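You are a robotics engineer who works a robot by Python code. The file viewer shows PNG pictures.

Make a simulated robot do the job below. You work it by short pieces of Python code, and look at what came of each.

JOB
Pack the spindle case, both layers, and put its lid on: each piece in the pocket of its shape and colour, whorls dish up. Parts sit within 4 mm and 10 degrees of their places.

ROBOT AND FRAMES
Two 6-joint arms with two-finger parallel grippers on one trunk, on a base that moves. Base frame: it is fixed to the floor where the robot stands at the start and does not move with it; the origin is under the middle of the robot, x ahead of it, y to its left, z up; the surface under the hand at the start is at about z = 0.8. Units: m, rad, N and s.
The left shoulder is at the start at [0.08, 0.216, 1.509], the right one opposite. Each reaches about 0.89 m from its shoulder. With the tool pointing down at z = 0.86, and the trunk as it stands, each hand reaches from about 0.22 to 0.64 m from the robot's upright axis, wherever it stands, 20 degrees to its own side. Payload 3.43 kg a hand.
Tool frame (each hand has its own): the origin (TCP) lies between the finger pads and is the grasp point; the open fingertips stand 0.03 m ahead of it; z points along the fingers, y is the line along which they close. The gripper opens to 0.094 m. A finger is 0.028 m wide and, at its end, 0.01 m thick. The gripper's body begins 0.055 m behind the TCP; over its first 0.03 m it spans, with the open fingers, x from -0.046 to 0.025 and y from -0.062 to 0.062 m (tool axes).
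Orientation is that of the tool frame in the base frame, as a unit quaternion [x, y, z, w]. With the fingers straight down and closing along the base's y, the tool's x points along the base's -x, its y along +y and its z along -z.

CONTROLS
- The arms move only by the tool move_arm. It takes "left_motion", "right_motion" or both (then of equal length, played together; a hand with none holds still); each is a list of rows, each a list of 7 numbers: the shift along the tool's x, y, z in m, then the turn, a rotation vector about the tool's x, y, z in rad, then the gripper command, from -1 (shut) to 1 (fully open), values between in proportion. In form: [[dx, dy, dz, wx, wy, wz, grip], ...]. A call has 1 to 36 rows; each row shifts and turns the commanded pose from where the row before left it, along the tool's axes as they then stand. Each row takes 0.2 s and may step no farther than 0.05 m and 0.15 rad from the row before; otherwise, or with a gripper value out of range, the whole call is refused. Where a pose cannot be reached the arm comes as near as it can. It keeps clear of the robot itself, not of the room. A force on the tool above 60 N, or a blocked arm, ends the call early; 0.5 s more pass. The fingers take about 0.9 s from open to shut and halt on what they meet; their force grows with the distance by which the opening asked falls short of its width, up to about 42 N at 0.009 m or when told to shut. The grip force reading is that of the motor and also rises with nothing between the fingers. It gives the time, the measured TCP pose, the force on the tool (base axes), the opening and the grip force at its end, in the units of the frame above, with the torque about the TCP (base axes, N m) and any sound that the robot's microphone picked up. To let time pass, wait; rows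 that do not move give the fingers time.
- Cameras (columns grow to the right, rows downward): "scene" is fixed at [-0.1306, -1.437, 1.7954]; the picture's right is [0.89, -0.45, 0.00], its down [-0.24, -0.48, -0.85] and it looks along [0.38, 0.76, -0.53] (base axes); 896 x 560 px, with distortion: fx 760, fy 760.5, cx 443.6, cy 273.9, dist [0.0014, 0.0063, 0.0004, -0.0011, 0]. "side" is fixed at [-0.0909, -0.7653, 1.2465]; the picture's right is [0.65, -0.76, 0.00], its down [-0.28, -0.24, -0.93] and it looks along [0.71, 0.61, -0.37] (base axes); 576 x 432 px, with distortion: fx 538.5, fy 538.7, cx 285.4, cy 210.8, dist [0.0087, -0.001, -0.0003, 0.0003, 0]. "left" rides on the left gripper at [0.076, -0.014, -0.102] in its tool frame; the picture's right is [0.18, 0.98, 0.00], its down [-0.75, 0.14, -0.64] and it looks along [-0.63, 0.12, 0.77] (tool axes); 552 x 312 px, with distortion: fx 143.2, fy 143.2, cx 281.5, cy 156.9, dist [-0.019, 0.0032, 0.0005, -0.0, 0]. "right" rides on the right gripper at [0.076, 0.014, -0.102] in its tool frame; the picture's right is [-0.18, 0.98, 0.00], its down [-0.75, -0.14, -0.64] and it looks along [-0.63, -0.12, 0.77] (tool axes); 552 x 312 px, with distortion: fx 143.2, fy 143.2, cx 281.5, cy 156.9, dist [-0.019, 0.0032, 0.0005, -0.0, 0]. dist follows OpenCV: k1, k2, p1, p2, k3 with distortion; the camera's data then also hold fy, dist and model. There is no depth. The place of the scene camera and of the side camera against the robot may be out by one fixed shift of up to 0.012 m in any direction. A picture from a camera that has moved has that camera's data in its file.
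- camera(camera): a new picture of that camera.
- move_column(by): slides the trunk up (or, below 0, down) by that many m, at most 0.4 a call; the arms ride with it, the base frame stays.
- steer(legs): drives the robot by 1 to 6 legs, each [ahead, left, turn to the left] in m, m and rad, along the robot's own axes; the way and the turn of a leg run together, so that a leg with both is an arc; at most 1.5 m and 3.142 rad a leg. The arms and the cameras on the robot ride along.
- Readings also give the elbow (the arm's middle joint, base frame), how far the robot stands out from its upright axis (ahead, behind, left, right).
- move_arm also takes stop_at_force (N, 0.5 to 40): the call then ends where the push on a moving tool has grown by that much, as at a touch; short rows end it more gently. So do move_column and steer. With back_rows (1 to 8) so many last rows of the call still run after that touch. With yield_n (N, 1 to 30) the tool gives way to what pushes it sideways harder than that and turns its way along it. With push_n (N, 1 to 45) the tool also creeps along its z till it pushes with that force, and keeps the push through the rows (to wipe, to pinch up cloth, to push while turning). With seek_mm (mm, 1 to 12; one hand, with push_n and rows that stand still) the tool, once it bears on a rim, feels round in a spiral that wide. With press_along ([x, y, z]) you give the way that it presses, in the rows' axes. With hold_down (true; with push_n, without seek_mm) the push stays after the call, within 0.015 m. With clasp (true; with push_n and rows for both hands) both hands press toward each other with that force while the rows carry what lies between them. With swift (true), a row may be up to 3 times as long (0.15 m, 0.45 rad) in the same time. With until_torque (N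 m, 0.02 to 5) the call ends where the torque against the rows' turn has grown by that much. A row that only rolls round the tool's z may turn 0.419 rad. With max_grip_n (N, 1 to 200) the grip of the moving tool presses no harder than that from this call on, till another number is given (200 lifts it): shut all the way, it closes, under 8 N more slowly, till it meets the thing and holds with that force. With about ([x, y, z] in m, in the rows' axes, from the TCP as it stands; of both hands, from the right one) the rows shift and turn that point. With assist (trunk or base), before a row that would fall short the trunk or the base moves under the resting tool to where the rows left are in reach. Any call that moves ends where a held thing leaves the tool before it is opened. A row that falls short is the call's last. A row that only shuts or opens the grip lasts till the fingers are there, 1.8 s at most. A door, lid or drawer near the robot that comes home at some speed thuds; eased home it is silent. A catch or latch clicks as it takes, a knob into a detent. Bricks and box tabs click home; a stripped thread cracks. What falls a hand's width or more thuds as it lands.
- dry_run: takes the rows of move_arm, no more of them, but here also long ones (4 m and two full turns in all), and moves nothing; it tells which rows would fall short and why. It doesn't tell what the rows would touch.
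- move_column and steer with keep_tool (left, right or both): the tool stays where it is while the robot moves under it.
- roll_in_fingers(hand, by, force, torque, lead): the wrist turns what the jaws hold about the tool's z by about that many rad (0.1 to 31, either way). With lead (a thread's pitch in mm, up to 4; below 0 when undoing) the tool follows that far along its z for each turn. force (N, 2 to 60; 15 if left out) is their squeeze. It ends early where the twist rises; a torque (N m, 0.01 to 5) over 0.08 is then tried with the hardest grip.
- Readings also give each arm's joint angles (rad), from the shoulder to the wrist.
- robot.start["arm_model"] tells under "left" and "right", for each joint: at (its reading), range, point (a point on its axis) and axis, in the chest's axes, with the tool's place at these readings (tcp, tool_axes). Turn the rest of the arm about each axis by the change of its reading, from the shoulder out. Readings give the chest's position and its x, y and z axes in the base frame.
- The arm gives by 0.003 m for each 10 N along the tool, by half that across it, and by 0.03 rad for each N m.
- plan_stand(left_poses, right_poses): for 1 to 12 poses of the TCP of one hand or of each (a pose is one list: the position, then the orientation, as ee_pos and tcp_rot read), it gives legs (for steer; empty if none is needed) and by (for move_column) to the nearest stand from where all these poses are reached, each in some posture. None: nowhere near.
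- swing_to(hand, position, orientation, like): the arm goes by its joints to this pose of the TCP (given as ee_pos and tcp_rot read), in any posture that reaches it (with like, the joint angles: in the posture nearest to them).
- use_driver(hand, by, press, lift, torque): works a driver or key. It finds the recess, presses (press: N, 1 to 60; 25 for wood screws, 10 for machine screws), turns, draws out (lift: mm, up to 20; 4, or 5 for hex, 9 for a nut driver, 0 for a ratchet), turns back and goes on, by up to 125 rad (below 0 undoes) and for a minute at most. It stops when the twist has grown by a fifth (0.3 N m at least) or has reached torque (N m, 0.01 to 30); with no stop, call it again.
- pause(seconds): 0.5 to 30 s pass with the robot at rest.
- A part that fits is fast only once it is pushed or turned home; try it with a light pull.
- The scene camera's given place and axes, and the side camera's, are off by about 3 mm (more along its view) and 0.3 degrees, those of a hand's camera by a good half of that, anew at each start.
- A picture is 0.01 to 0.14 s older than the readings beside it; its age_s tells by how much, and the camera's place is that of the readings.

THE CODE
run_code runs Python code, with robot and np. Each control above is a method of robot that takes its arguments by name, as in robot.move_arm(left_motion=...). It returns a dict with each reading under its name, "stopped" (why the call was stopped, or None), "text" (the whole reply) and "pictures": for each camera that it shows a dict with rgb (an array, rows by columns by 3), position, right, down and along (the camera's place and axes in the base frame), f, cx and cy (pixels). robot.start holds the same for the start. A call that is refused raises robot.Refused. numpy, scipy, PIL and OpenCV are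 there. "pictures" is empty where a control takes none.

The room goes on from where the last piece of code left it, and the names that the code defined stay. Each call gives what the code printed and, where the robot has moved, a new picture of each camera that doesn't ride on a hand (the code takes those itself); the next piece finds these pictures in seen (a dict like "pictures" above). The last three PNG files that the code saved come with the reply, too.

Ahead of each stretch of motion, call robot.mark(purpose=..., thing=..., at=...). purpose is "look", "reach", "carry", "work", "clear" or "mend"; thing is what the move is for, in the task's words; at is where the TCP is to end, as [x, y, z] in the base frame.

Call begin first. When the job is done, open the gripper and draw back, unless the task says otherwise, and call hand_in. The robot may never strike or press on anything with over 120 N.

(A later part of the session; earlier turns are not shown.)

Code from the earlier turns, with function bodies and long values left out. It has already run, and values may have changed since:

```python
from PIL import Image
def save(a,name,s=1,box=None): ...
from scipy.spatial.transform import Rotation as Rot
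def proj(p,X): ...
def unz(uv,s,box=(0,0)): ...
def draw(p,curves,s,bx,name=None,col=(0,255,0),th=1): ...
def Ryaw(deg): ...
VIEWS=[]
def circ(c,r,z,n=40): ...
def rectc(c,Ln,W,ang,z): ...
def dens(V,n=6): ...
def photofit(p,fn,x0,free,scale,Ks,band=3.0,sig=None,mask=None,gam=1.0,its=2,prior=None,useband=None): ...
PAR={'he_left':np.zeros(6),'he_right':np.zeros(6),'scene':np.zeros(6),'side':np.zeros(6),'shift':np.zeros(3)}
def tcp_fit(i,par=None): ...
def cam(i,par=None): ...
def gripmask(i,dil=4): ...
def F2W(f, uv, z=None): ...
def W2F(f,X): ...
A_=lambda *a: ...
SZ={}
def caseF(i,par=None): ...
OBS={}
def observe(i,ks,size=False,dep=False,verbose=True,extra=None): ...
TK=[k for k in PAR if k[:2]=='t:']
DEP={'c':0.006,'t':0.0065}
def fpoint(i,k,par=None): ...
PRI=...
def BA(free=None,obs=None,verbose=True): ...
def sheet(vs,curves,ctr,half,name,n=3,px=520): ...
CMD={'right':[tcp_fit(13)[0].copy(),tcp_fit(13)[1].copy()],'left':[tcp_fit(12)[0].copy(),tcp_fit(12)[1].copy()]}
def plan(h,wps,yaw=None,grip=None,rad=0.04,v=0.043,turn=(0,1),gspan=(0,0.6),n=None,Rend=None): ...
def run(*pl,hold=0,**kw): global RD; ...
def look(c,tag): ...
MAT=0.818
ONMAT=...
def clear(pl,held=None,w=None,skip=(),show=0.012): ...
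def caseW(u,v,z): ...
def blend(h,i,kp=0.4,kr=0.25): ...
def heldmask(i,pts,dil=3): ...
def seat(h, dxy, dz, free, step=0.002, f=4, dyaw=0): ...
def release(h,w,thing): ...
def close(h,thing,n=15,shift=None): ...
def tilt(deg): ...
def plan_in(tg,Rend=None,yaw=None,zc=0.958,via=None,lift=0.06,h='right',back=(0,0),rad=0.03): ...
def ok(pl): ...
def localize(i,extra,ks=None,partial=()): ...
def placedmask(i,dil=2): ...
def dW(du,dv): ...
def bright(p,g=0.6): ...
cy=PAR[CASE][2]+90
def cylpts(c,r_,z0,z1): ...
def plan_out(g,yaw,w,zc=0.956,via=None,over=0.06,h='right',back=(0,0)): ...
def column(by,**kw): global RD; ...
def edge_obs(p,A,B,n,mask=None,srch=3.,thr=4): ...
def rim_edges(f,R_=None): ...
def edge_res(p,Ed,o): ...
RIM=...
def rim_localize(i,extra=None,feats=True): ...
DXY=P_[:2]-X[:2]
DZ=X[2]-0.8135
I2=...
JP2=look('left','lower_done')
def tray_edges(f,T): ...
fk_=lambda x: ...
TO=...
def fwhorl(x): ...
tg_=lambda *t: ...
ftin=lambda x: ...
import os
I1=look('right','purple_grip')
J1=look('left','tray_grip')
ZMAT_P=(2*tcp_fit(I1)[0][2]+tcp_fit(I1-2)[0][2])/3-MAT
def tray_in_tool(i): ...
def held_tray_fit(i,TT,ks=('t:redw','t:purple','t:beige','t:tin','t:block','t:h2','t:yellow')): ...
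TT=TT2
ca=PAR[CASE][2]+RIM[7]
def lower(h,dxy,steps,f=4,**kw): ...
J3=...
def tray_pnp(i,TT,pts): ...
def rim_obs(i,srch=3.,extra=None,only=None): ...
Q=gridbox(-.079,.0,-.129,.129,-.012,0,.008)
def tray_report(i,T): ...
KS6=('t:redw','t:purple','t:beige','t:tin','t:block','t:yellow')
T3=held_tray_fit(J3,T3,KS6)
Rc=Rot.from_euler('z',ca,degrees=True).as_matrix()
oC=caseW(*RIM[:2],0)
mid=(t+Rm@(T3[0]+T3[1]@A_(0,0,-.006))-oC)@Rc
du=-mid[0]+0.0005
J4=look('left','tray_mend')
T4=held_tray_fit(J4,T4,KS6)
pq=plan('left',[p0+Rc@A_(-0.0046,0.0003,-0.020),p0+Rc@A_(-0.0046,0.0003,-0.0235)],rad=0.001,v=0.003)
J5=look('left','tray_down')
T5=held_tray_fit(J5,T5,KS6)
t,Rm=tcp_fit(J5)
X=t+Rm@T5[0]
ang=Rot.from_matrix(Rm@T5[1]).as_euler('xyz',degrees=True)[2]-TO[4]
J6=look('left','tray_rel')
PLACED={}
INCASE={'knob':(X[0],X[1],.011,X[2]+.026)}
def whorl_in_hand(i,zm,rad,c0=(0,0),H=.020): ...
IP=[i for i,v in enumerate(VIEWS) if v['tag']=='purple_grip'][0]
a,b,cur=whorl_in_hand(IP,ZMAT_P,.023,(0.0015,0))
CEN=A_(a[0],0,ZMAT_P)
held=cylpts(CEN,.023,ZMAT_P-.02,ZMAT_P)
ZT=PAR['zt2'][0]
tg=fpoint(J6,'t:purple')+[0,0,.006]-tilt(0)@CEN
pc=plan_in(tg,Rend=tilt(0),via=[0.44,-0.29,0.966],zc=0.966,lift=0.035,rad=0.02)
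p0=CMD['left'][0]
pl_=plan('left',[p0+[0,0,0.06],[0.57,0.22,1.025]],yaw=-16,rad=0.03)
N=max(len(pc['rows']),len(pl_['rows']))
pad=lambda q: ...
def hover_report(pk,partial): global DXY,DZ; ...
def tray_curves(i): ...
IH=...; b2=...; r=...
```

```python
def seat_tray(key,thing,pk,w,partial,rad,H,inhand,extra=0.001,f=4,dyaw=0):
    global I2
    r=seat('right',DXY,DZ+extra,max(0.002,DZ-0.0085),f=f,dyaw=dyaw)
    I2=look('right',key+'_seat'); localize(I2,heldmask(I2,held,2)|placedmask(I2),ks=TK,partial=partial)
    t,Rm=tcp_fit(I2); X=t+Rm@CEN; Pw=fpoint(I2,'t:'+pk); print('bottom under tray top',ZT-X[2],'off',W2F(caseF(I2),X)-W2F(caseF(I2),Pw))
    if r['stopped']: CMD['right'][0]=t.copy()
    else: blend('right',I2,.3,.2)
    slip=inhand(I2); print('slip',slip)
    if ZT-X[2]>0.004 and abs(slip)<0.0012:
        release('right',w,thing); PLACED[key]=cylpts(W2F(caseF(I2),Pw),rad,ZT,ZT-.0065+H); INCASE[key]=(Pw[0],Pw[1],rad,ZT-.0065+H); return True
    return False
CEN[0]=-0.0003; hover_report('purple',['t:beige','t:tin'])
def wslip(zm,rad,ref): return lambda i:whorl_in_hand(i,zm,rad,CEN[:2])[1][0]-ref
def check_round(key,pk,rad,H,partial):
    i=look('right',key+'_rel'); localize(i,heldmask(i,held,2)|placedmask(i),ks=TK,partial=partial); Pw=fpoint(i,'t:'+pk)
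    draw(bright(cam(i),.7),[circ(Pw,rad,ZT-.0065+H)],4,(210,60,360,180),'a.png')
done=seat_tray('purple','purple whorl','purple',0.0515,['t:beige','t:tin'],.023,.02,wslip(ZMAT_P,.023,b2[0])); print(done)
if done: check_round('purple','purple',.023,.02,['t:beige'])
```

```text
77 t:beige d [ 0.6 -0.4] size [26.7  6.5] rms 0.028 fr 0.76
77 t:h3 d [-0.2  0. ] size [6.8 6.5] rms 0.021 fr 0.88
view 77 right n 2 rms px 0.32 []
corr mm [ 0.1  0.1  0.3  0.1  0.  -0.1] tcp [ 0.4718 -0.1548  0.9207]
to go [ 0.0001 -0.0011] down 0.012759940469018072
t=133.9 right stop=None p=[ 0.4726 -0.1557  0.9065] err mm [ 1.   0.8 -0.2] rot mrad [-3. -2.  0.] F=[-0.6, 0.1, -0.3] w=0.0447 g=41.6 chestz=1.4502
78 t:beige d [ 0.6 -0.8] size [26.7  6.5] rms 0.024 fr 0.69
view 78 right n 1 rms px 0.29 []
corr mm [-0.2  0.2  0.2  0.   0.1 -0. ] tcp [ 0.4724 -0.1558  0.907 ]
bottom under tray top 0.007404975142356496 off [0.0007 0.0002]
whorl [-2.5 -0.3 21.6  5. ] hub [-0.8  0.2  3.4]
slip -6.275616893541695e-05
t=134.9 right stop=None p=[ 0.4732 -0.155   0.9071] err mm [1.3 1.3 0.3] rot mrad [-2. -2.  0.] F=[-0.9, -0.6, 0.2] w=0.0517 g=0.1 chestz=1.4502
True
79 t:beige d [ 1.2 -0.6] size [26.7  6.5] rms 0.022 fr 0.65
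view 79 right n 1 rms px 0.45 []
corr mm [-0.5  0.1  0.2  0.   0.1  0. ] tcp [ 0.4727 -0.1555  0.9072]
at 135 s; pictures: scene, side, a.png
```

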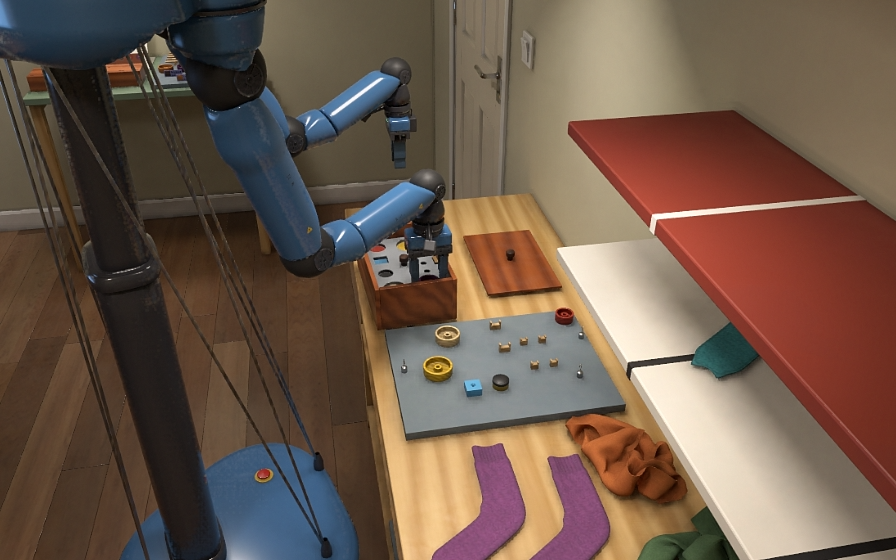

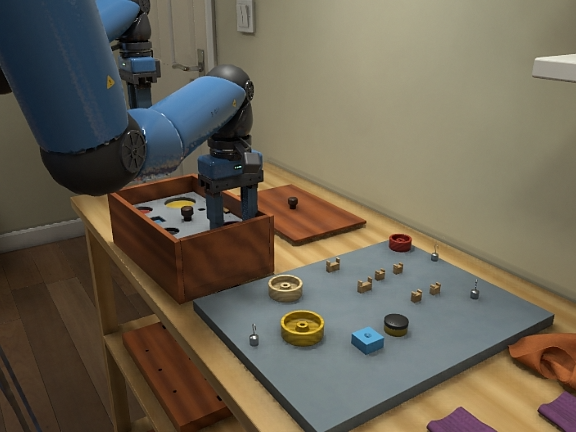

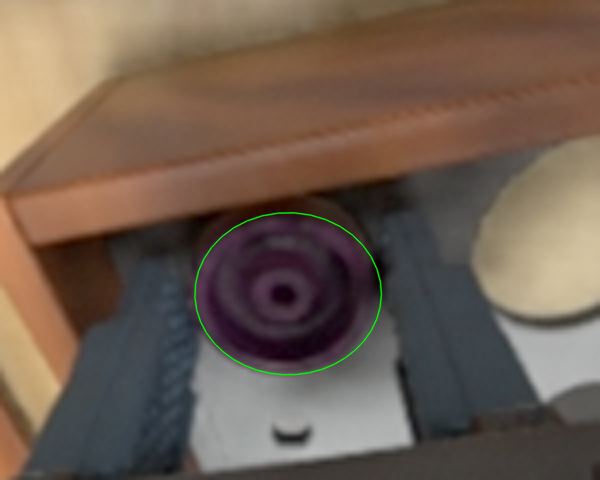

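```python
DEP['t']=0.0075
def whorl_pick(key,thing,rad,yaw_place,via=None,zc=0.968,lift=0.065,force=30):
    global I1,ZM,CEN,held,IH,HUB
    t,Rm=tcp_fit(I1); z0=t[2]; c=Rm.T@(A_(*ONMAT[key][:2],MAT)-t); a,b,cur=whorl_in_hand(I1,t[2]-MAT,rad,c[:2]); print('expected',c)
    if abs(b[0])>0.005 or abs(b[1])>0.0035: return False
    r=close('right',thing,force); I1=look('right',key+'_grip'); blend('right',I1,.4,.15)
    ZM=(2*tcp_fit(I1)[0][2]+z0)/3-MAT; a,b,cur=whorl_in_hand(I1,ZM,rad,(b[0],0)); HUB=b[0]
    CEN=A_((a[0]+b[0]+0.0004)/2,0,ZM); held=cylpts(CEN,rad,ZM-.02,ZM); print('CEN',CEN)
    draw(bright(cam(I1),.8),cur,3,(200,50,370,190),'b.png')
    return carry_tray(key,thing,key,2*rad,yaw_place,via,zc,lift,r)
def carry_tray(key,thing,pk,w,yaw,via,zc,lift,r):
    global IH
    Rt=Ryaw(yaw); tg=fpoint(J6,'t:'+pk)+[0,0,.006]-Rt@CEN
    pc=plan_in(tg,Rend=Rt,via=via,zc=zc,lift=lift,rad=0.018); clear(pc,held,w=w,skip=[key],show=0.011)
    if not(abs(r['right_width']-w)<0.003 and ok(pc)): return False
    ONMAT.pop(key); robot.mark(purpose='carry',thing=thing,at=(tg-[0,0,.013]).round(4).tolist())
    run(pc); IH=look('right',key+'_hover'); blend('right',IH,.3,.2); return True
def reach(key,thing,ztcp,w,yaw=None,**kw):
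    global I1
    g=A_(*ONMAT[key][:2],ztcp); pr=plan_out(g,cy if yaw is None else yaw,w,**kw); clear(pr,show=0.006)
    if not ok(pr): return None
    robot.mark(purpose='reach',thing=thing,at=g.round(4).tolist()); run(pr); I1=look('right',key+'_pre'); blend('right',I1,.3,.2); return I1
if reach('yellow','yellow whorl',0.860,0.072,over=0.085,zc=0.958):
    if whorl_pick('yellow','yellow whorl',.029,cy,via=[0.45,-0.26,0.968]):
        hover_report('yellow',['t:redw','t:block','t:tin']); a2,b2,cur=whorl_in_hand(IH,ZM,.029,CEN[:2])
        draw(bright(cam(IH),.8),tray_curves(IH)+cur[1:],3,(150,0,450,190),'a.png')
```

```text
rows 12 clearance mm: {'hand-farwall': (1.1, 0), 'hand-insert': (5.4, 0), 'hand-purple': (2.6, 0)}
t=137.6 right stop=None p=[ 0.388  -0.3768  0.8584] err mm [ 2.1  0.4 -1.6] rot mrad [-2. -4.  0.] F=[-0.2, -0.3, -0.2] w=0.0714 g=0.0 chestz=1.4502
whorl [ 0.1  2.  28.9  4.3] hub [-0.3  2.1  3.4]
expected [0.0005 0.0027 0.0406]
t=139.6 right stop=None p=[ 0.3878 -0.3768  0.8586] err mm [ 1.2  0.4 -1. ] rot mrad [-1. -0.  0.] F=[-0.4, -1.0, 1.2] w=0.0569 g=23.5 chestz=1.4502
whorl [ 0.5 -0.2 28.9  4.2] hub [0.  0.2 3.3]
CEN [0.0005 0.     0.0407]
rows 16 clearance mm: {'hand-farwall': (8.9, 14), 'held-insert': (6.0, 15)}
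t=143.3 right stop=None p=[0.506  0.0272 0.9184] err mm [-0.9  1.7 -1.8] rot mrad [-2. -1.  0.] F=[-0.5, 0.8, -0.1] w=0.0569 g=23.5 chestz=1.4502
82 t:redw d [0.3 0.4] size [20.7  7.5] rms 0.023 fr 0.83
82 t:h1 d [0.9 1.6] size [6.8 7.5] rms 0.026 fr 1.00
82 t:h2 d [1.1 2.2] size [6.8 7.5] rms 0.032 fr 0.76
82 t:block d [1.3 0.4] size [32.   7.5] rms 0.029 fr 1.00
view 82 right n 4 rms px 0.75 [('t:h1', -0.1, -0.6), ('t:h2', -0.3, -1.7), ('t:block', 0.3, 0.6)]
corr mm [-0.8 -1.1  0.6 -0.3  0.4 -1.3] tcp [0.505  0.0262 0.9191]
to go [ 0.0019 -0.0003] down 0.011433687896389766
whorl [ 0.4 -0.  29.1  4.3] hub [-0.   0.2  3.1]
at 143 s; pictures: scene, side, b.png, a.png
```

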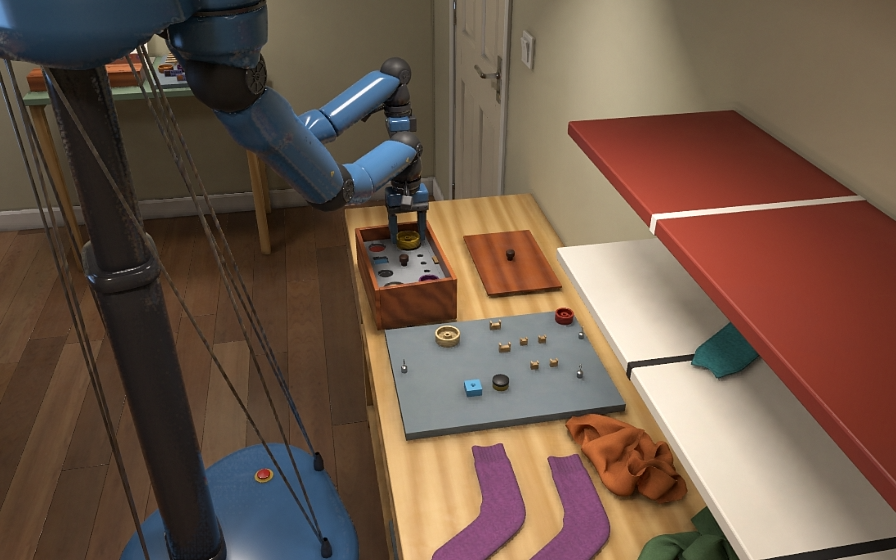

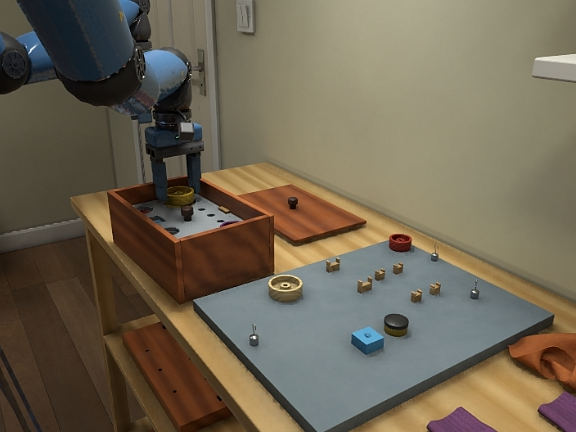

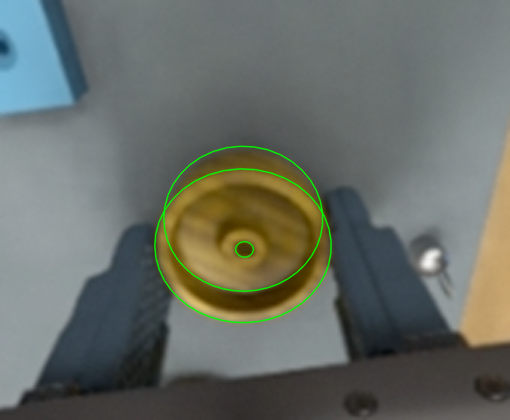

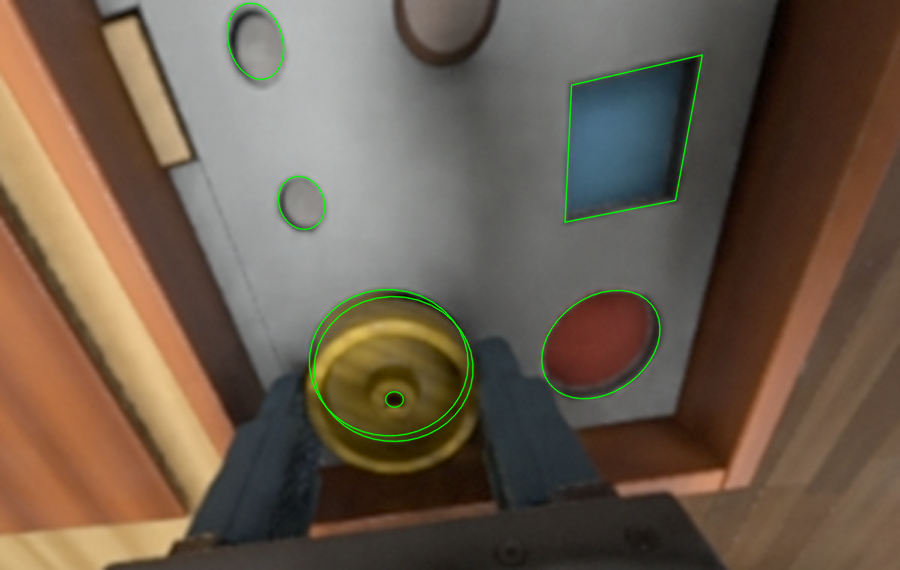

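```python
def vmask(i): return (heldmask(i,held,2) if i==IH else np.zeros((312,552),bool))|placedmask(i)
observe(IH,['t:h1','t:h2','t:block','t:redw'],size=True,dep=True,extra=vmask(IH))
for k in('t:h1','t:h2','t:h3'): SZ[k]=.0071
for i in (2,4,12,17,JP2,J1-2,J1,J6): observe(i,TK,verbose=False)
observe(IH,TK,verbose=False,extra=vmask(IH))
for k in TK: PRI[k]=(PAR[k].copy(),A_(.001,.001)*(3 if k[2]=='h' else 1))
def fullBA():
    BA(free=[k for k in PAR if k!='t:h1'],verbose=False); BA(free=['t:h1'],verbose=False); return BA(free=[k for k in PAR if k!='t:h1'],verbose=False)
SD=fullBA(); SD=fullBA()
for k in TK: print(k,PAR[k],((PAR[k]-PRI[k][0])*1000).round(1),end='; ')
print(); print(PAR['tray1'],PAR['zt2'],PAR['zt'],PAR['he_right'],PAR['he_left']); ZT=PAR['zt2'][0]
hover_report('yellow',['t:redw'])
```

```text
82 t:h1 d [-0.1  0.4] size [7.1 6.6] rms 0.020 fr 1.00
82 t:h2 d [0.2 1.1] size [7.1 7.5] rms 0.029 fr 0.85
82 t:block d [ 0.3 -0.6] size [31.8  4.5] rms 0.028 fr 1.00
82 t:redw d [-0.6 -0.4] size [20.6  5.6] rms 0.022 fr 0.84
t:yellow [0.0345 0.0936] [0.1 0.3]; t:redw [-0.0427  0.0989] [-0. -0.]; t:purple [ 0.0396 -0.091 ] [-0.1 -0.3]; t:beige [-0.0363 -0.0863] [-0.1 -0.5]; t:tin [-0.044  -0.0214] [-0.2  0. ]; t:h1 [0.049  0.0352] [-0.1  0. ]; t:h2 [0.049 0.   ] [-0.1  0. ]; t:h3 [ 0.0488 -0.035 ] [-0.3 -0.4]; t:block [-0.0441  0.0387] [-0.1 -0.1]; 
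[  0.4533  -0.0582 -12.377 ] [0.8729] [0.8121] [-0.0019  0.0004 -0.0004 -0.0012 -0.001   0.0026] [-0.0002 -0.0001  0.0012 -0.001  -0.0021  0.0014]
82 t:redw d [-0.5 -0. ] size [20.7  7.5] rms 0.023 fr 0.84
82 t:h1 d [0.1 0.1] size [7.1 7.5] rms 0.021 fr 1.00
82 t:h2 d [0.2 0.7] size [7.1 7.5] rms 0.029 fr 0.85
82 t:block d [ 0.1 -0.3] size [32.   7.5] rms 0.029 fr 1.00
view 82 right n 4 rms px 0.46 [('t:h2', -0.1, -1.0), ('t:block', 0.1, 0.6)]
corr mm [-0.5 -0.8  0.7 -0.4  0.2 -1.2] tcp [0.5053 0.0265 0.9192]
to go [0.0017 0.0003] down 0.011991985793276982
at 143 s; pictures: none, as the robot has not moved
```

```python
DEP['t']=0.0065; DXY=dW(0.0015,0.0001)
done=seat_tray('yellow','yellow whorl','yellow',0.0622,['t:redw'],.029,.02,wslip(ZM,.029,b2[0]),extra=0.0); print(done)
if done: check_round('yellow','yellow',.029,.02,['t:redw'])
else: draw(bright(cam(I2),.8),tray_curves(I2),3,(150,0,450,190),'a.png')
```

```text
t=145.0 right stop=None p=[0.5077 0.0253 0.9079] err mm [-0.3 -0.5  0.2] rot mrad [-1. -1.  0.] F=[0.1, -0.2, 0.4] w=0.0569 g=23.7 chestz=1.4502
83 t:redw d [ 0.3 -0.9] size [20.7  6.5] rms 0.025 fr 0.84
83 t:h1 d [ 0.4 -0.2] size [7.1 6.5] rms 0.026 fr 1.00
83 t:h2 d [0.6 0.6] size [7.1 6.5] rms 0.028 fr 0.76
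83 t:block d [ 1.1 -0.9] size [32.   6.5] rms 0.026 fr 1.00
view 83 right n 4 rms px 0.55 []
corr mm [-0.5  0.2  0.9 -0.2  0.3 -1.1] tcp [0.5073 0.026  0.9087]
bottom under tray top 0.004958330117215692 off [ 0.0003 -0.0004]
whorl [ 0.5 -0.1 29.1  4.2] hub [0.  0.2 3.1]
slip 2.734992801980638e-05
t=146.1 right stop=None p=[0.5078 0.0251 0.9083] err mm [-0.  -0.7  0.3] rot mrad [-1. -0.  0.] F=[0.4, -0.1, 0.9] w=0.0620 g=0.1 chestz=1.4502
True
84 t:redw d [ 0.9 -0.9] size [20.7  6.5] rms 0.022 fr 0.77
84 t:h1 d [ 0.7 -0.4] size [7.1 6.5] rms 0.024 fr 1.00
84 t:h2 d [0.7 0.4] size [7.1 6.5] rms 0.026 fr 0.76
84 t:block d [ 1.5 -0.9] size [32.   6.5] rms 0.025 fr 1.00
view 84 right n 4 rms px 0.44 []
corr mm [-0.9  0.3  1.  -0.2  0.4 -0.7] tcp [0.507  0.0259 0.9092]
at 146 s; pictures: scene, side, a.png
```

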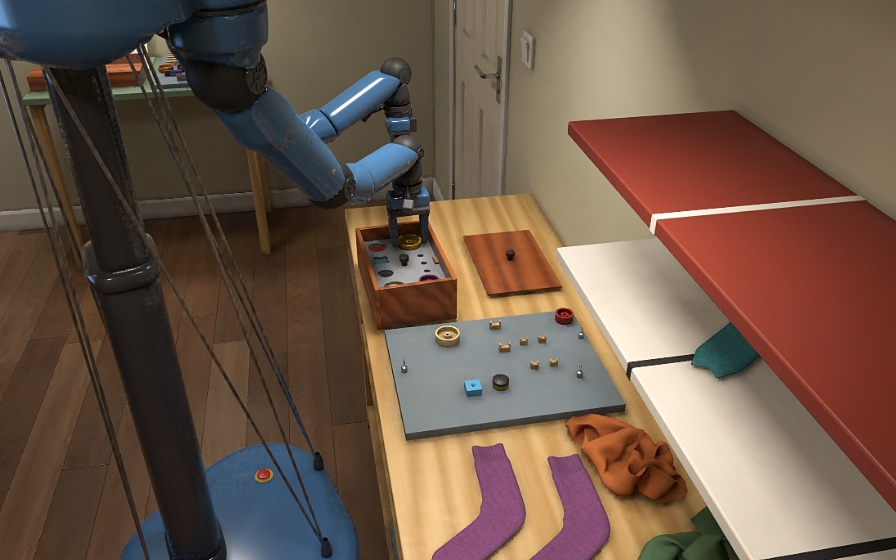

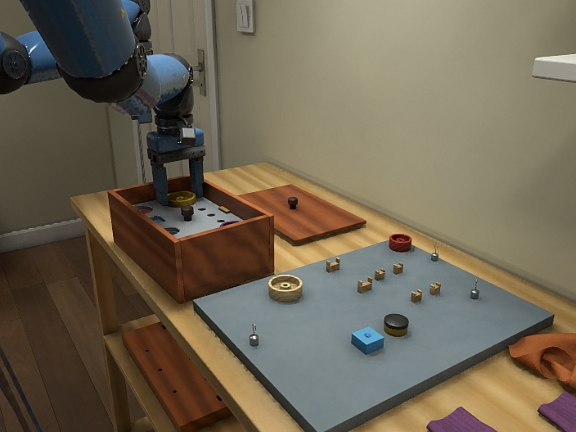

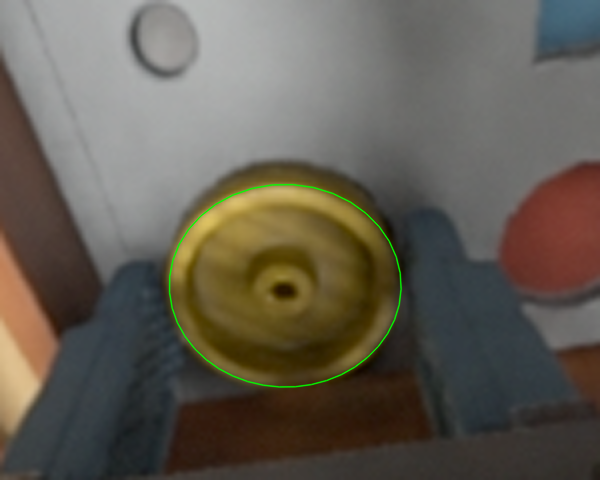

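```python
PRI['zt2']=(A_(.8721),A_(.0003)); SD=fullBA(); ZT=PAR['zt2'][0]; print(PAR['tray1'],ZT)
isd=look('side','hooks'); rv=lambda *t:[i for i,v in enumerate(VIEWS) if v['tag'] in t and v['cam']=='right']
HK={k:PAR['p:'+k].copy() for k in('hook1','hook2','hook3')}
ims=[]
for k,vs in(('hook1',[isd,0]+rv('blue_sp_pre','yellow_grip')),('hook2',[isd,0]+rv('sh1_pre','sh2_pre')),('hook3',[isd,0]+rv('green_over','green_pre'))):
    c=HK[k]; sheet(vs,[circ(c,.006,MAT),circ(c,.006,.829)],A_(*c[:2],.833),0.024,'t.png',n=4,px=330); ims.append(np.array(Image.open('t.png')))
os.remove('t.png'); save((255*(np.vstack(ims)/255.)**.8).astype(np.uint8),'a.png'); print(HK)
```

```text
[  0.4536  -0.0582 -12.3373] 0.8722361615943597
{'hook1': array([ 0.3286, -0.3434,  0.8287]), 'hook2': array([ 0.6306, -0.512 ,  0.8257]), 'hook3': array([ 0.7081, -0.4081,  0.826 ])}
at 146 s; pictures: a.png
```

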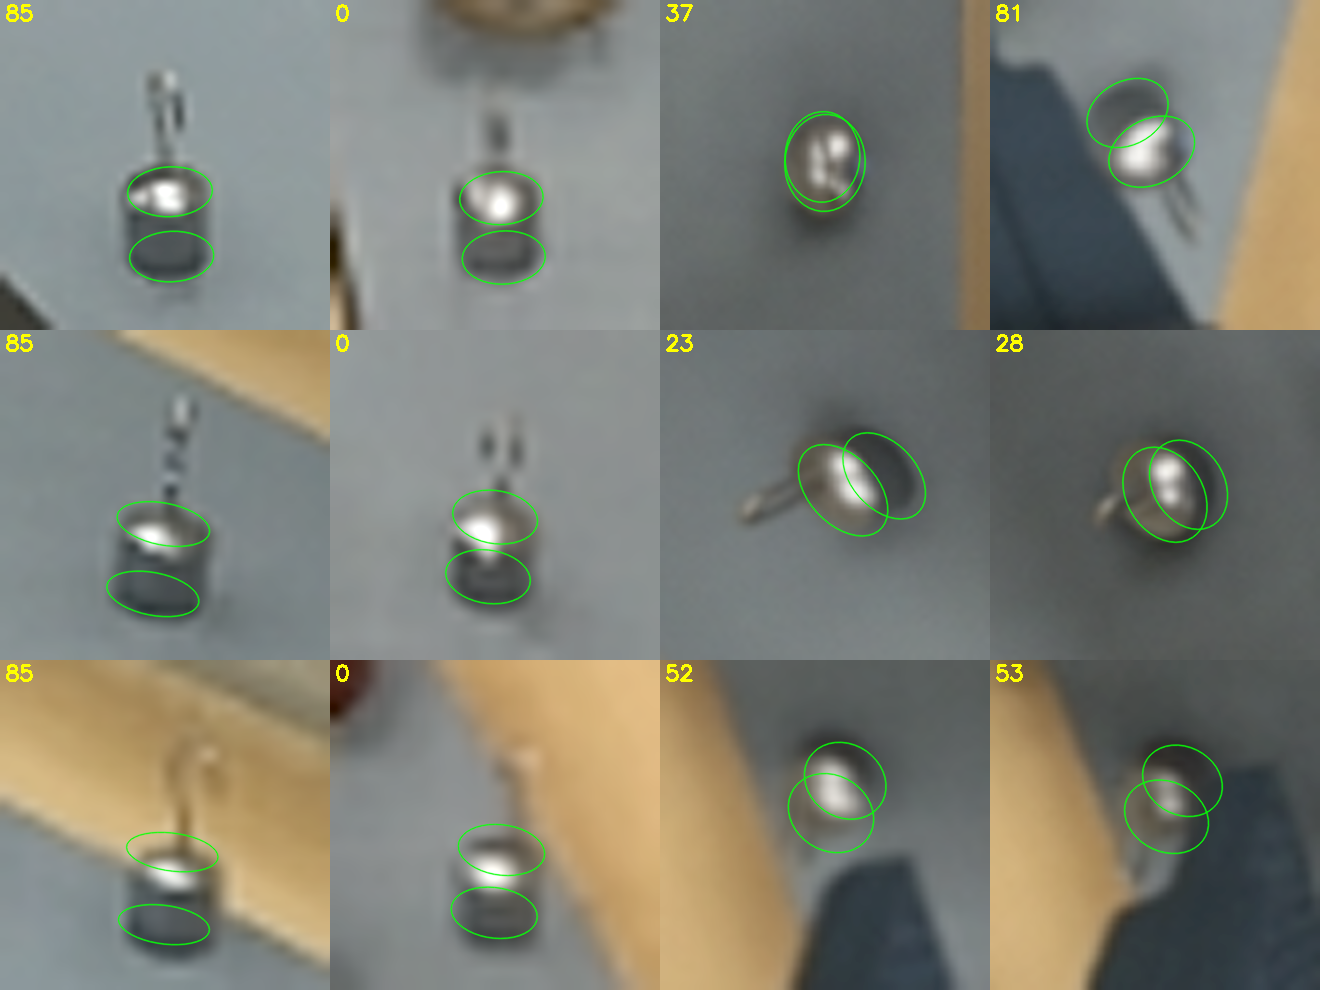

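```python
for k in HK: ONMAT[k]=(HK[k][0],HK[k][1],.006,.846)
ONMAT['hook1']=(.3284,-.3432,.006,.846); ONMAT['hook2']=(.6312,-.5124,.006,.846); ONMAT['hook3']=(.7082,-.4090,.006,.846)
def hook_in_hand(i,zm,c0,rad=.006,free=(0,1)):
    t,Rm=tcp_fit(i); p=cam(i); W=lambda Q:t+Q@Rm.T
    fn=lambda x:[W(np.vstack([circ(x,x[2],zm-.0003),circ(x,x[2],zm-.009),circ(x,x[2]*.6,zm-.011)]))]
    o=photofit(p,fn,[*c0,rad],list(free),[.0007]*3,[6,8],band=2.0,mask=gripmask(i,1),its=3); a=o['x']; print('hook',(a*1000).round(1),round(o['rms'],3))
    return a,[W(circ(a,a[2],zm)),W(circ(a,a[2],zm-.009))]
def reach_hook(key,thing,yaw=None,**kw):
    global I1
    yw=cy if yaw is None else yaw; g=A_(*ONMAT[key][:2],0.8535)-Ryaw(yw)@A_(.004,0,0); pr=plan_out(g,yw,0.026,**kw); clear(pr,show=0.005)
    if not ok(pr): return None
    robot.mark(purpose='reach',thing=thing,at=g.round(4).tolist()); run(pr); I1=look('right',key+'_pre'); blend('right',I1,.3,.2)
    t,Rm=tcp_fit(I1); c=Rm.T@(A_(*ONMAT[key][:2],MAT)-t); print('expected',c); a,cur=hook_in_hand(I1,t[2]-MAT,c[:2])
    save(np.hstack([draw(bright(cam(I1),.8),q,9,(255,100,305,150)) for q in ([],cur)]),'a.png'); return a
HA=reach_hook('hook1','hook',via=[0.43,-0.24,0.957],over=0.07,zc=0.958)
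```

```text
rows 16 clearance mm: {'hand-farwall': (1.0, 0), 'hand-yellow': (1.3, 0)}
t=149.8 right stop=None p=[ 0.3294 -0.341   0.8546] err mm [ 0.1 -1.7  1.1] rot mrad [ 3. -0.  3.] F=[0.6, -0.8, 0.5] w=0.0257 g=0.0 chestz=1.4502
expected [0.0026 0.0001 0.0362]
hook [1.9 0.7 6. ] 0.019
at 150 s; pictures: scene, side, a.png
```

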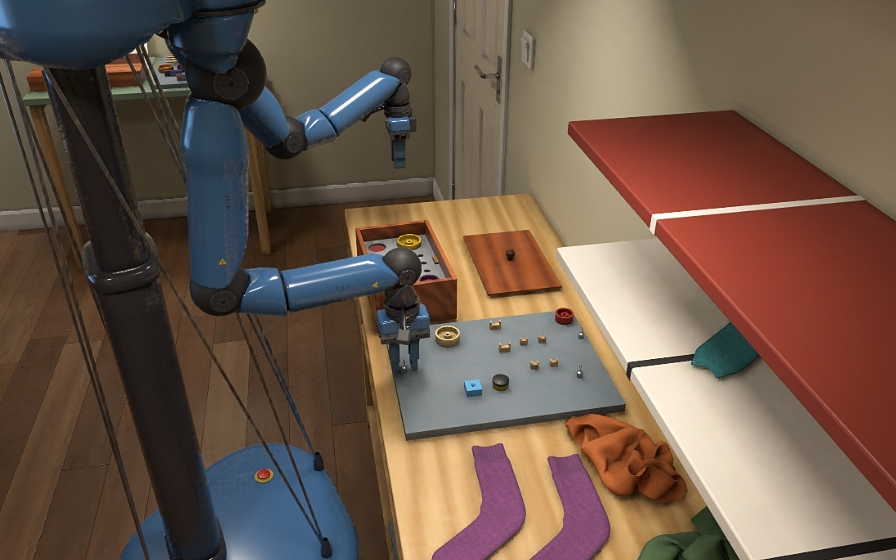

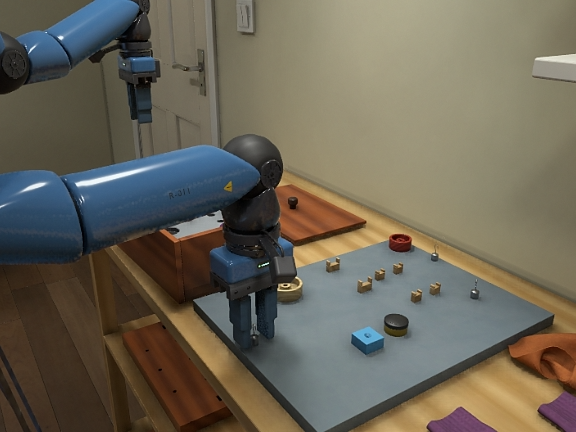

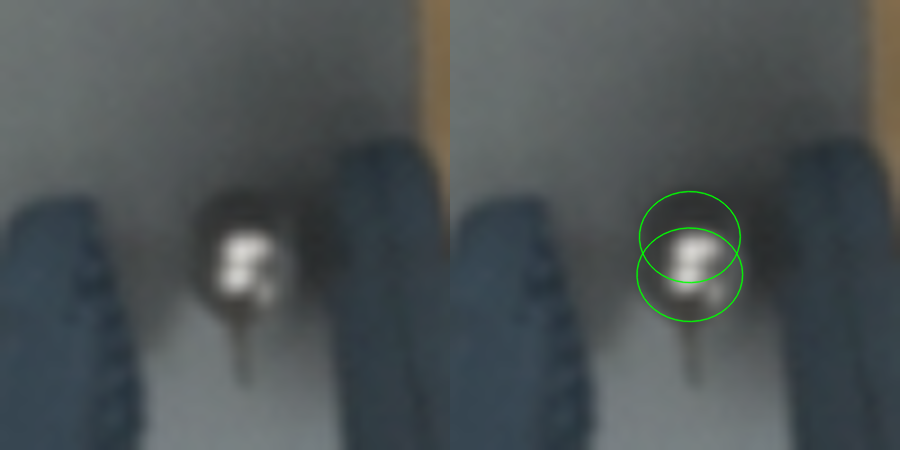

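```python
def hook_pick(key,thing,pk,via,zc=0.964,lift=0.065,yaw=None):
    global I1,ZM,CEN,held,HK0
    t,Rm=tcp_fit(I1); t0=t.copy(); Xh=t+Rm@A_(*HA[:2],t[2]-MAT); dz=0.0352-(t[2]-MAT)
    r=close('right',thing,15,A_(0,0,dz)+Rm@A_(0,HA[1],0) if (abs(dz)>0.0008 or abs(HA[1])>.0015) else None); I1=look('right',key+'_grip'); blend('right',I1,.4,.15)
    t,Rm=tcp_fit(I1); ZM=t[2]-MAT; c=Rm.T@(Xh-t); print('expected',c); a,cur=hook_in_hand(I1,ZM,(c[0],0),free=(0,))
    CEN=A_((a[0]+c[0])/2,0,ZM); held=cylpts(CEN,.006,ZM-.028,ZM); HK0=a
    HP=draw(bright(cam(I1),.8),cur,9,(255,100,305,150))
    if not carry_tray(key,thing,pk,.012,cy if yaw is None else yaw,via,zc,lift,r): save(HP,'a.png'); return False
    hover_report(pk,[]); a,cur=hook_in_hand(IH,ZM,CEN[:2],free=(0,))
    save(np.hstack([HP,draw(bright(cam(IH),.8),[],9,(255,100,305,150)),draw(bright(cam(IH),.8),tray_curves(IH)+cur[:1],9,(255,100,305,150))]),'a.png'); return True
hook_pick('hook1','hook','h1',[0.44,-0.26,0.964])
```

```text
t=151.7 right stop=None p=[ 0.3291 -0.3406  0.8527] err mm [ 0.6 -1.   0. ] rot mrad [ 2. -0. -5.] F=[-1.0, 0.5, 0.3] w=0.0112 g=16.4 chestz=1.4502
expected [0.0025 0.0005 0.0349]
hook [6.2 0.  6. ] 0.021
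rows 15 clearance mm: {'hand-insert': (10.9, 14), 'hand-yellow': (10.9, 14), 'held-insert': (6.0, 14)}
t=155.2 right stop=None p=[ 0.5103 -0.0289  0.9116] err mm [ 0.4  1.1 -1.5] rot mrad [ 3. -0. -4.] F=[0.8, 0.6, -0.4] w=0.0113 g=15.3 chestz=1.4502
88 t:tin d [ 0.3 -0.3] size [16.8  6.5] rms 0.030 fr 0.85
88 t:h2 d [ 0.5 -0.9] size [7.1 6.5] rms 0.025 fr 1.00
88 t:h3 d [ 0.3 -0.1] size [7.1 6.5] rms 0.023 fr 1.00
88 t:block d [ 1.1 -0.6] size [32.   6.5] rms 0.025 fr 1.00
view 88 right n 4 rms px 0.36 [('t:block', 0.6, -0.1)]
corr mm [-0.4  0.3  0.3  0.1 -0.   0.3] tcp [ 0.5105 -0.0283  0.9125]
to go [-0.0002 -0.0019] down 0.011849731626747628
hook [2.2 0.  6. ] 0.008
at 155 s; pictures: scene, side, a.png
```

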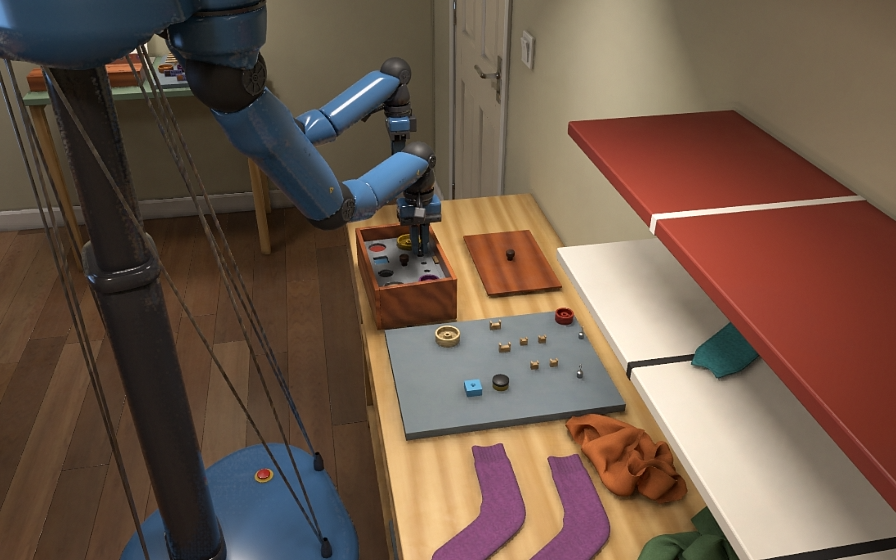

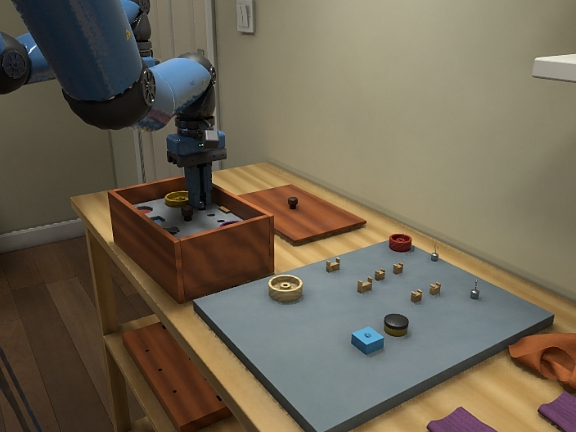

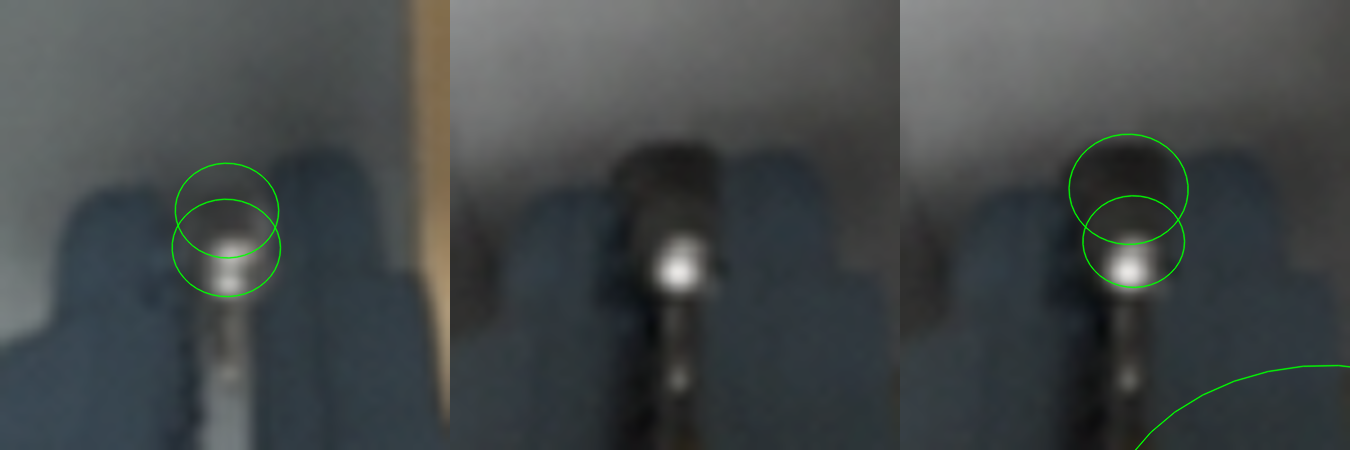

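```python
CEN[0]=0.0022
def holes_sheet(vs,ks,name):
    rows=[]
    for i in vs:
        ims=[]
        for k in ks:
            p=bright(cam(i),.8); c=fpoint(i,k); u,v=proj(p,c)[0].round().astype(int); v=max(v,15); u=min(max(u,15),536)
            ims.append(draw(p,[c[None]+A_(np.cos(a),np.sin(a),0)*.007 for a in np.linspace(0,6.283,17)],10,(u-15,v-15,u+15,v+15)))
        rows.append(np.hstack(ims))
    save(np.vstack(rows) if len(vs)>1 else rows[0],name)
holes_sheet([IH],['t:h3','t:h2','t:h1'],'a.png'); holes_sheet([82],['t:h2','t:h1'],'b.png')
```

```text
at 155 s; pictures: a.png, b.png
```

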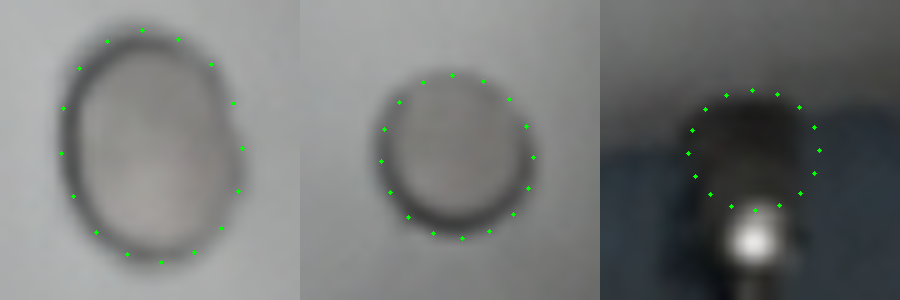

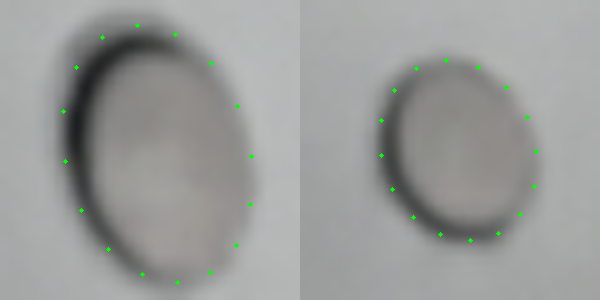

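```python
def nudge(pk,down,gain=1.0,partial=()):
    global IH
    pq=plan('right',[CMD['right'][0]+A_(*DXY*gain,-down)],n=2); run(pq); IH=look('right','nudge'); blend('right',IH,.2,.1); hover_report(pk,list(partial))
def hook_seat(key,thing,pk,tip=0.0012):
    global I2
    t,Rm=tcp_fit(IH); dz=t[2]-0.03-ZT-tip
    r=seat('right',DXY,dz,0.0015,step=0.0015,f=3); I2=look('right',key+'_seat'); localize(I2,heldmask(I2,held,2)|placedmask(I2),ks=TK)
    t,Rm=tcp_fit(I2); X=t+Rm@CEN; Pw=fpoint(I2,'t:'+pk); print('bottom under tray top',ZT-X[2],'off',W2F(caseF(I2),X)-W2F(caseF(I2),Pw))
    if r['stopped']: CMD['right'][0]=t.copy()
    else: blend('right',I2,.3,.2)
    ims=[draw(bright(cam(j),.7),[],9,(255,100,305,150)) for j in(IH,I2)]; done=False
    if ZT-X[2]>0.002 and not r['stopped']:
        release('right',0.020,thing); PLACED[key]=cylpts(W2F(caseF(I2),Pw),.006,ZT,ZT+.022); INCASE[key]=(Pw[0],Pw[1],.006,ZT+.022); done=True
        i=look('right',key+'_rel'); localize(i,heldmask(i,held,2)|placedmask(i),ks=TK); ims.append(draw(bright(cam(i),.7),[circ(Pw,.007,ZT),np.linspace(Pw,Pw+[0,0,.022],3)],9,(255,100,305,150)))
    save(np.hstack(ims),'a.png'); return done
hover_report('h1',[]); nudge('h1',0.003)
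if np.linalg.norm(DXY)<0.002: print(hook_seat('hook1','hook','h1'))
```

```text
88 t:tin d [-0.2  0. ] size [16.8  6.5] rms 0.030 fr 0.85
88 t:h2 d [ 0.2 -0.5] size [7.1 6.5] rms 0.025 fr 1.00
88 t:h3 d [-0.1  0.2] size [7.1 6.5] rms 0.024 fr 1.00
88 t:block d [ 0.5 -0.1] size [32.   6.5] rms 0.025 fr 1.00
view 88 right n 4 rms px 0.35 []
corr mm [-0.4  0.3  0.3  0.1 -0.   0.4] tcp [ 0.5105 -0.0283  0.9125]
to go [-0.0002 -0.004 ] down 0.011862756766945592
t=156.0 right stop=None p=[ 0.5093 -0.0326  0.9092] err mm [ 0.1  0.9 -0.6] rot mrad [ 2. -0. -3.] F=[0.0, 0.5, -0.3] w=0.0113 g=15.6 chestz=1.4502
89 t:tin d [-0.2 -0.2] size [16.8  6.5] rms 0.032 fr 1.00
89 t:h2 d [ 0.2 -0.4] size [7.1 6.5] rms 0.020 fr 1.00
89 t:h3 d [0.2 0.1] size [7.1 6.5] rms 0.025 fr 1.00
89 t:block d [ 0.7 -0.1] size [32.   6.5] rms 0.024 fr 1.00
view 89 right n 4 rms px 0.33 [('t:block', 0.6, -0.2)]
corr mm [-0.2  0.1 -0.1  0.1 -0.2  0.2] tcp [ 0.5092 -0.0325  0.9092]
to go [0.0002 0.0003] down 0.008596882760643187
t=157.3 right stop=None p=[ 0.5096 -0.0341  0.9052] err mm [ 0.1 -1.1  1.3] rot mrad [ 2. -1. -3.] F=[0.6, 1.2, 0.9] w=0.0113 g=15.8 chestz=1.4502
90 t:tin d [-0.5 -0.2] size [16.8  6.5] rms 0.027 fr 1.00
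90 t:h2 d [ 0.4 -0.6] size [7.1 6.5] rms 0.018 fr 1.00
90 t:h3 d [-0.  -0.1] size [7.1 6.5] rms 0.023 fr 1.00
90 t:block d [0.5 0.1] size [32.   6.5] rms 0.023 fr 1.00
view 90 right n 4 rms px 0.39 [('t:block', 0.6, -0.3)]
corr mm [-0.1  0.4 -0.4  0.2 -0.3  0.4] tcp [ 0.5094 -0.0335  0.9048]
bottom under tray top 0.0022627400494710237 off [ 0.0002 -0.0013]
t=157.8 right stop=None p=[ 0.5099 -0.0331  0.9036] err mm [ 0.4  0.1 -0.6] rot mrad [ 2. -1. -3.] F=[-0.4, -0.3, 1.7] w=0.0201 g=0.0 chestz=1.4502
91 t:tin d [ 1.2 -0.1] size [16.8  6.5] rms 0.029 fr 1.00
91 t:h2 d [ 1.3 -0.2] size [7.1 6.5] rms 0.024 fr 1.00
91 t:h3 d [1.2 0.3] size [7.1 6.5] rms 0.018 fr 1.00
91 t:block d [ 2.2 -0.3] size [32.   6.5] rms 0.023 fr 1.00
view 91 right n 4 rms px 0.43 [('t:block', 1.0, -0.2)]
corr mm [-1.2 -0.1  0.2  0.1  0.1  0. ] tcp [ 0.5085 -0.0331  0.9045]
True
at 158 s; pictures: scene, side, a.png
```

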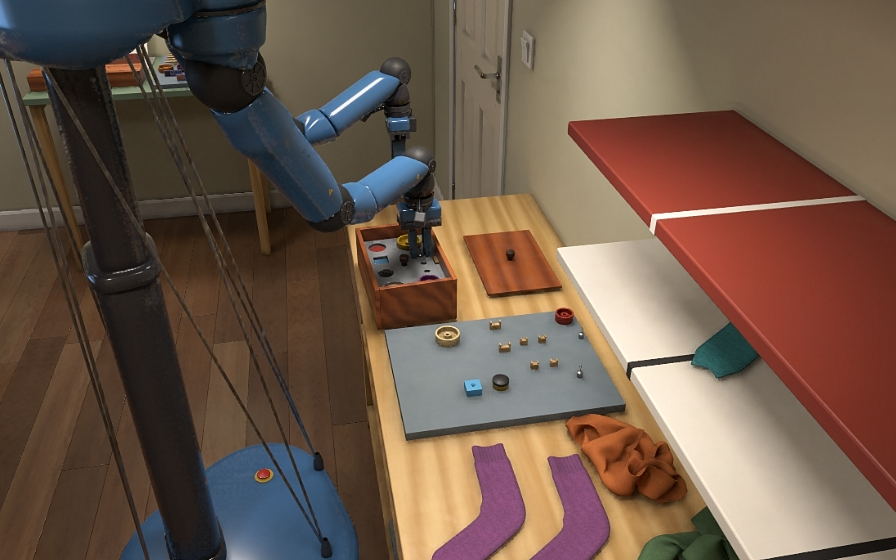

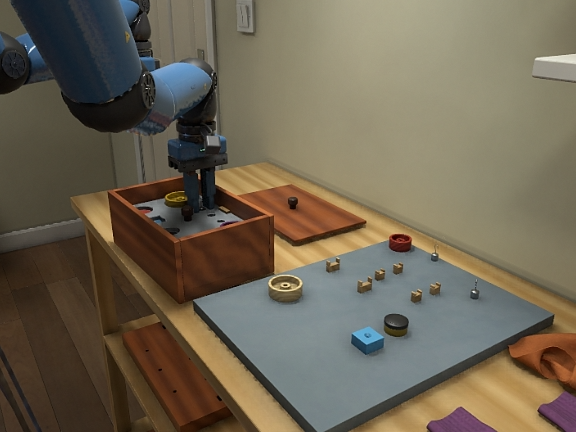

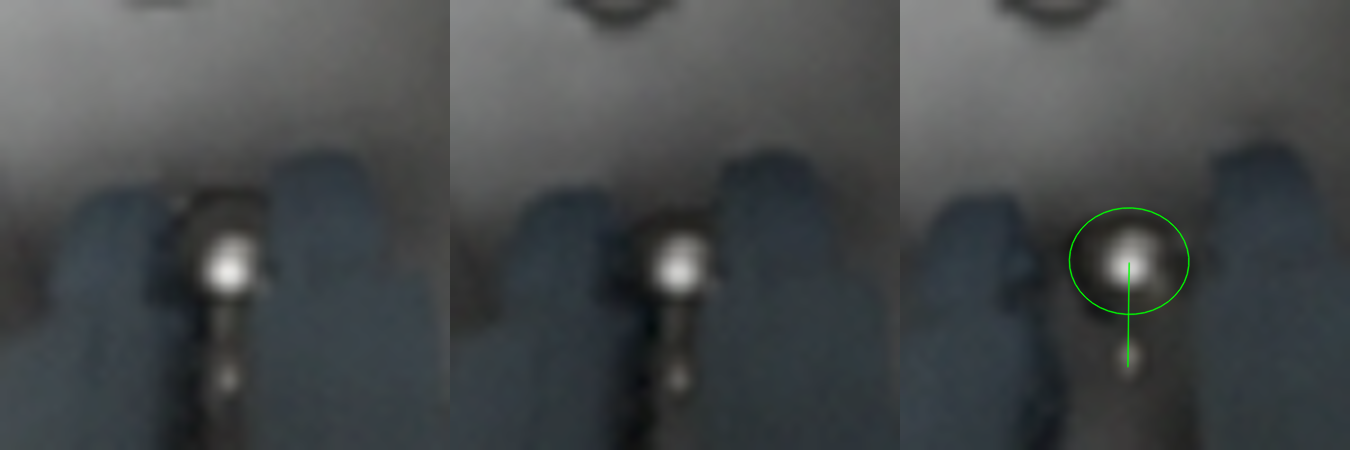

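```python
CIN=(0.080,0.1295)
def whorl_pick(key,thing,rad,yaw_place,via=None,zc=0.968,lift=0.065,force=30,zm=None):
    global I1,ZM,CEN,held,IH,HUB
    t,Rm=tcp_fit(I1); z0=t[2]; c=Rm.T@(A_(*ONMAT[key][:2],MAT)-t); a,b,cur=whorl_in_hand(I1,t[2]-MAT,rad,c[:2]); print('expected',c)
    if abs(b[0])>0.005 or abs(b[1])>0.0035: return False
    dz=0 if zm is None else zm-(t[2]-MAT); dz=dz if abs(dz)>.0012 else 0
    r=close('right',thing,force,A_(0,0,dz*.7) if dz else None); I1=look('right',key+'_grip'); blend('right',I1,.4,.15)
    ZM=(2*tcp_fit(I1)[0][2]+z0+dz)/3-MAT; a,b,cur=whorl_in_hand(I1,ZM,rad,(b[0],0)); HUB=b[0]
    CEN=A_((a[0]+b[0]+0.0004)/2,0,ZM); held=cylpts(CEN,rad,ZM-.02,ZM); print('CEN',CEN)
    return carry_tray(key,thing,key,2*rad,yaw_place,via,zc,lift,r)
if reach('beige','beige whorl',0.861,0.066,over=0.098,zc=0.960):
    if whorl_pick('beige','beige whorl',.026,cy,via=None,zc=0.969,lift=0.108,zm=0.043):
        hover_report('beige',['t:tin']); rim_localize(IH); t,Rm=tcp_fit(IH); X=t+Rm@CEN; P_=fpoint(IH,'t:beige'); DXY=P_[:2]-X[:2]; print('with rim',W2F(caseF(IH),P_)-W2F(caseF(IH),X),t)
        a2,b2,cur=whorl_in_hand(IH,ZM,.026,CEN[:2])
        draw(bright(cam(IH),.8),tray_curves(IH)+cur[1:],3,(120,30,420,190),'a.png')
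```

```text
rows 13 clearance mm: {'hand-rib': (6.0, 0), 'hand-insert': (4.1, 0), 'hand-hook1': (3.8, 0)}
t=160.9 right stop=None p=[ 0.4501 -0.291   0.8622] err mm [-0.9 -0.1  1.2] rot mrad [-7.  2. -4.] F=[0.8, 0.0, -0.1] w=0.0657 g=0.1 chestz=1.4502
whorl [-0.5 -0.4 26.   4.4] hub [-1.4 -0.2  3.4]
expected [-0.0003 -0.0004  0.0439]
t=162.9 right stop=None p=[ 0.451  -0.2908  0.8617] err mm [0.2 0.  0.4] rot mrad [-1.  3. -3.] F=[0.0, -0.7, 0.9] w=0.0507 g=25.3 chestz=1.4502
whorl [-1.1 -0.1 26.2  4.5] hub [-1.5 -0.1  3.2]
CEN [-0.0011  0.      0.0437]
rows 10 clearance mm: {'hand-nearwall': (7.5, 8), 'held-rightwall': (7.6, 7), 'held-insert': (6.0, 9)}
t=165.4 right stop=None p=[ 0.3995 -0.1366  0.9232] err mm [ 0.1 -0.8  1.3] rot mrad [0. 0. 3.] F=[0.1, -0.5, -1.2] w=0.0507 g=24.8 chestz=1.4502
94 t:tin [1.1 1. ] 0.021 0.49
view 94 right n 1 rms px 0.32 []
corr mm [-0.4 -0.2 -0.3 -0.1  0.1  0.1] tcp [ 0.3989 -0.1369  0.9223]
to go [0.0003 0.0013] down 0.012900200202409562
rim corr [-1.1 -1.1 -0.1  0.1  0.2 -0.2] {'u+1i': (-0.0, 7), 'u+1o': (-0.3, 7), 'u-1o': (-0.3, 3), 'v-1i': (-0.4, 25), 'v-1o': (0.6, 24)}
with rim [0.0007 0.0023] [ 0.3983 -0.1378  0.9225]
whorl [-1.1  0.1 25.9  4.3] hub [-1.7 -0.2  3.7]
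at 165 s; pictures: scene, side, a.png
```

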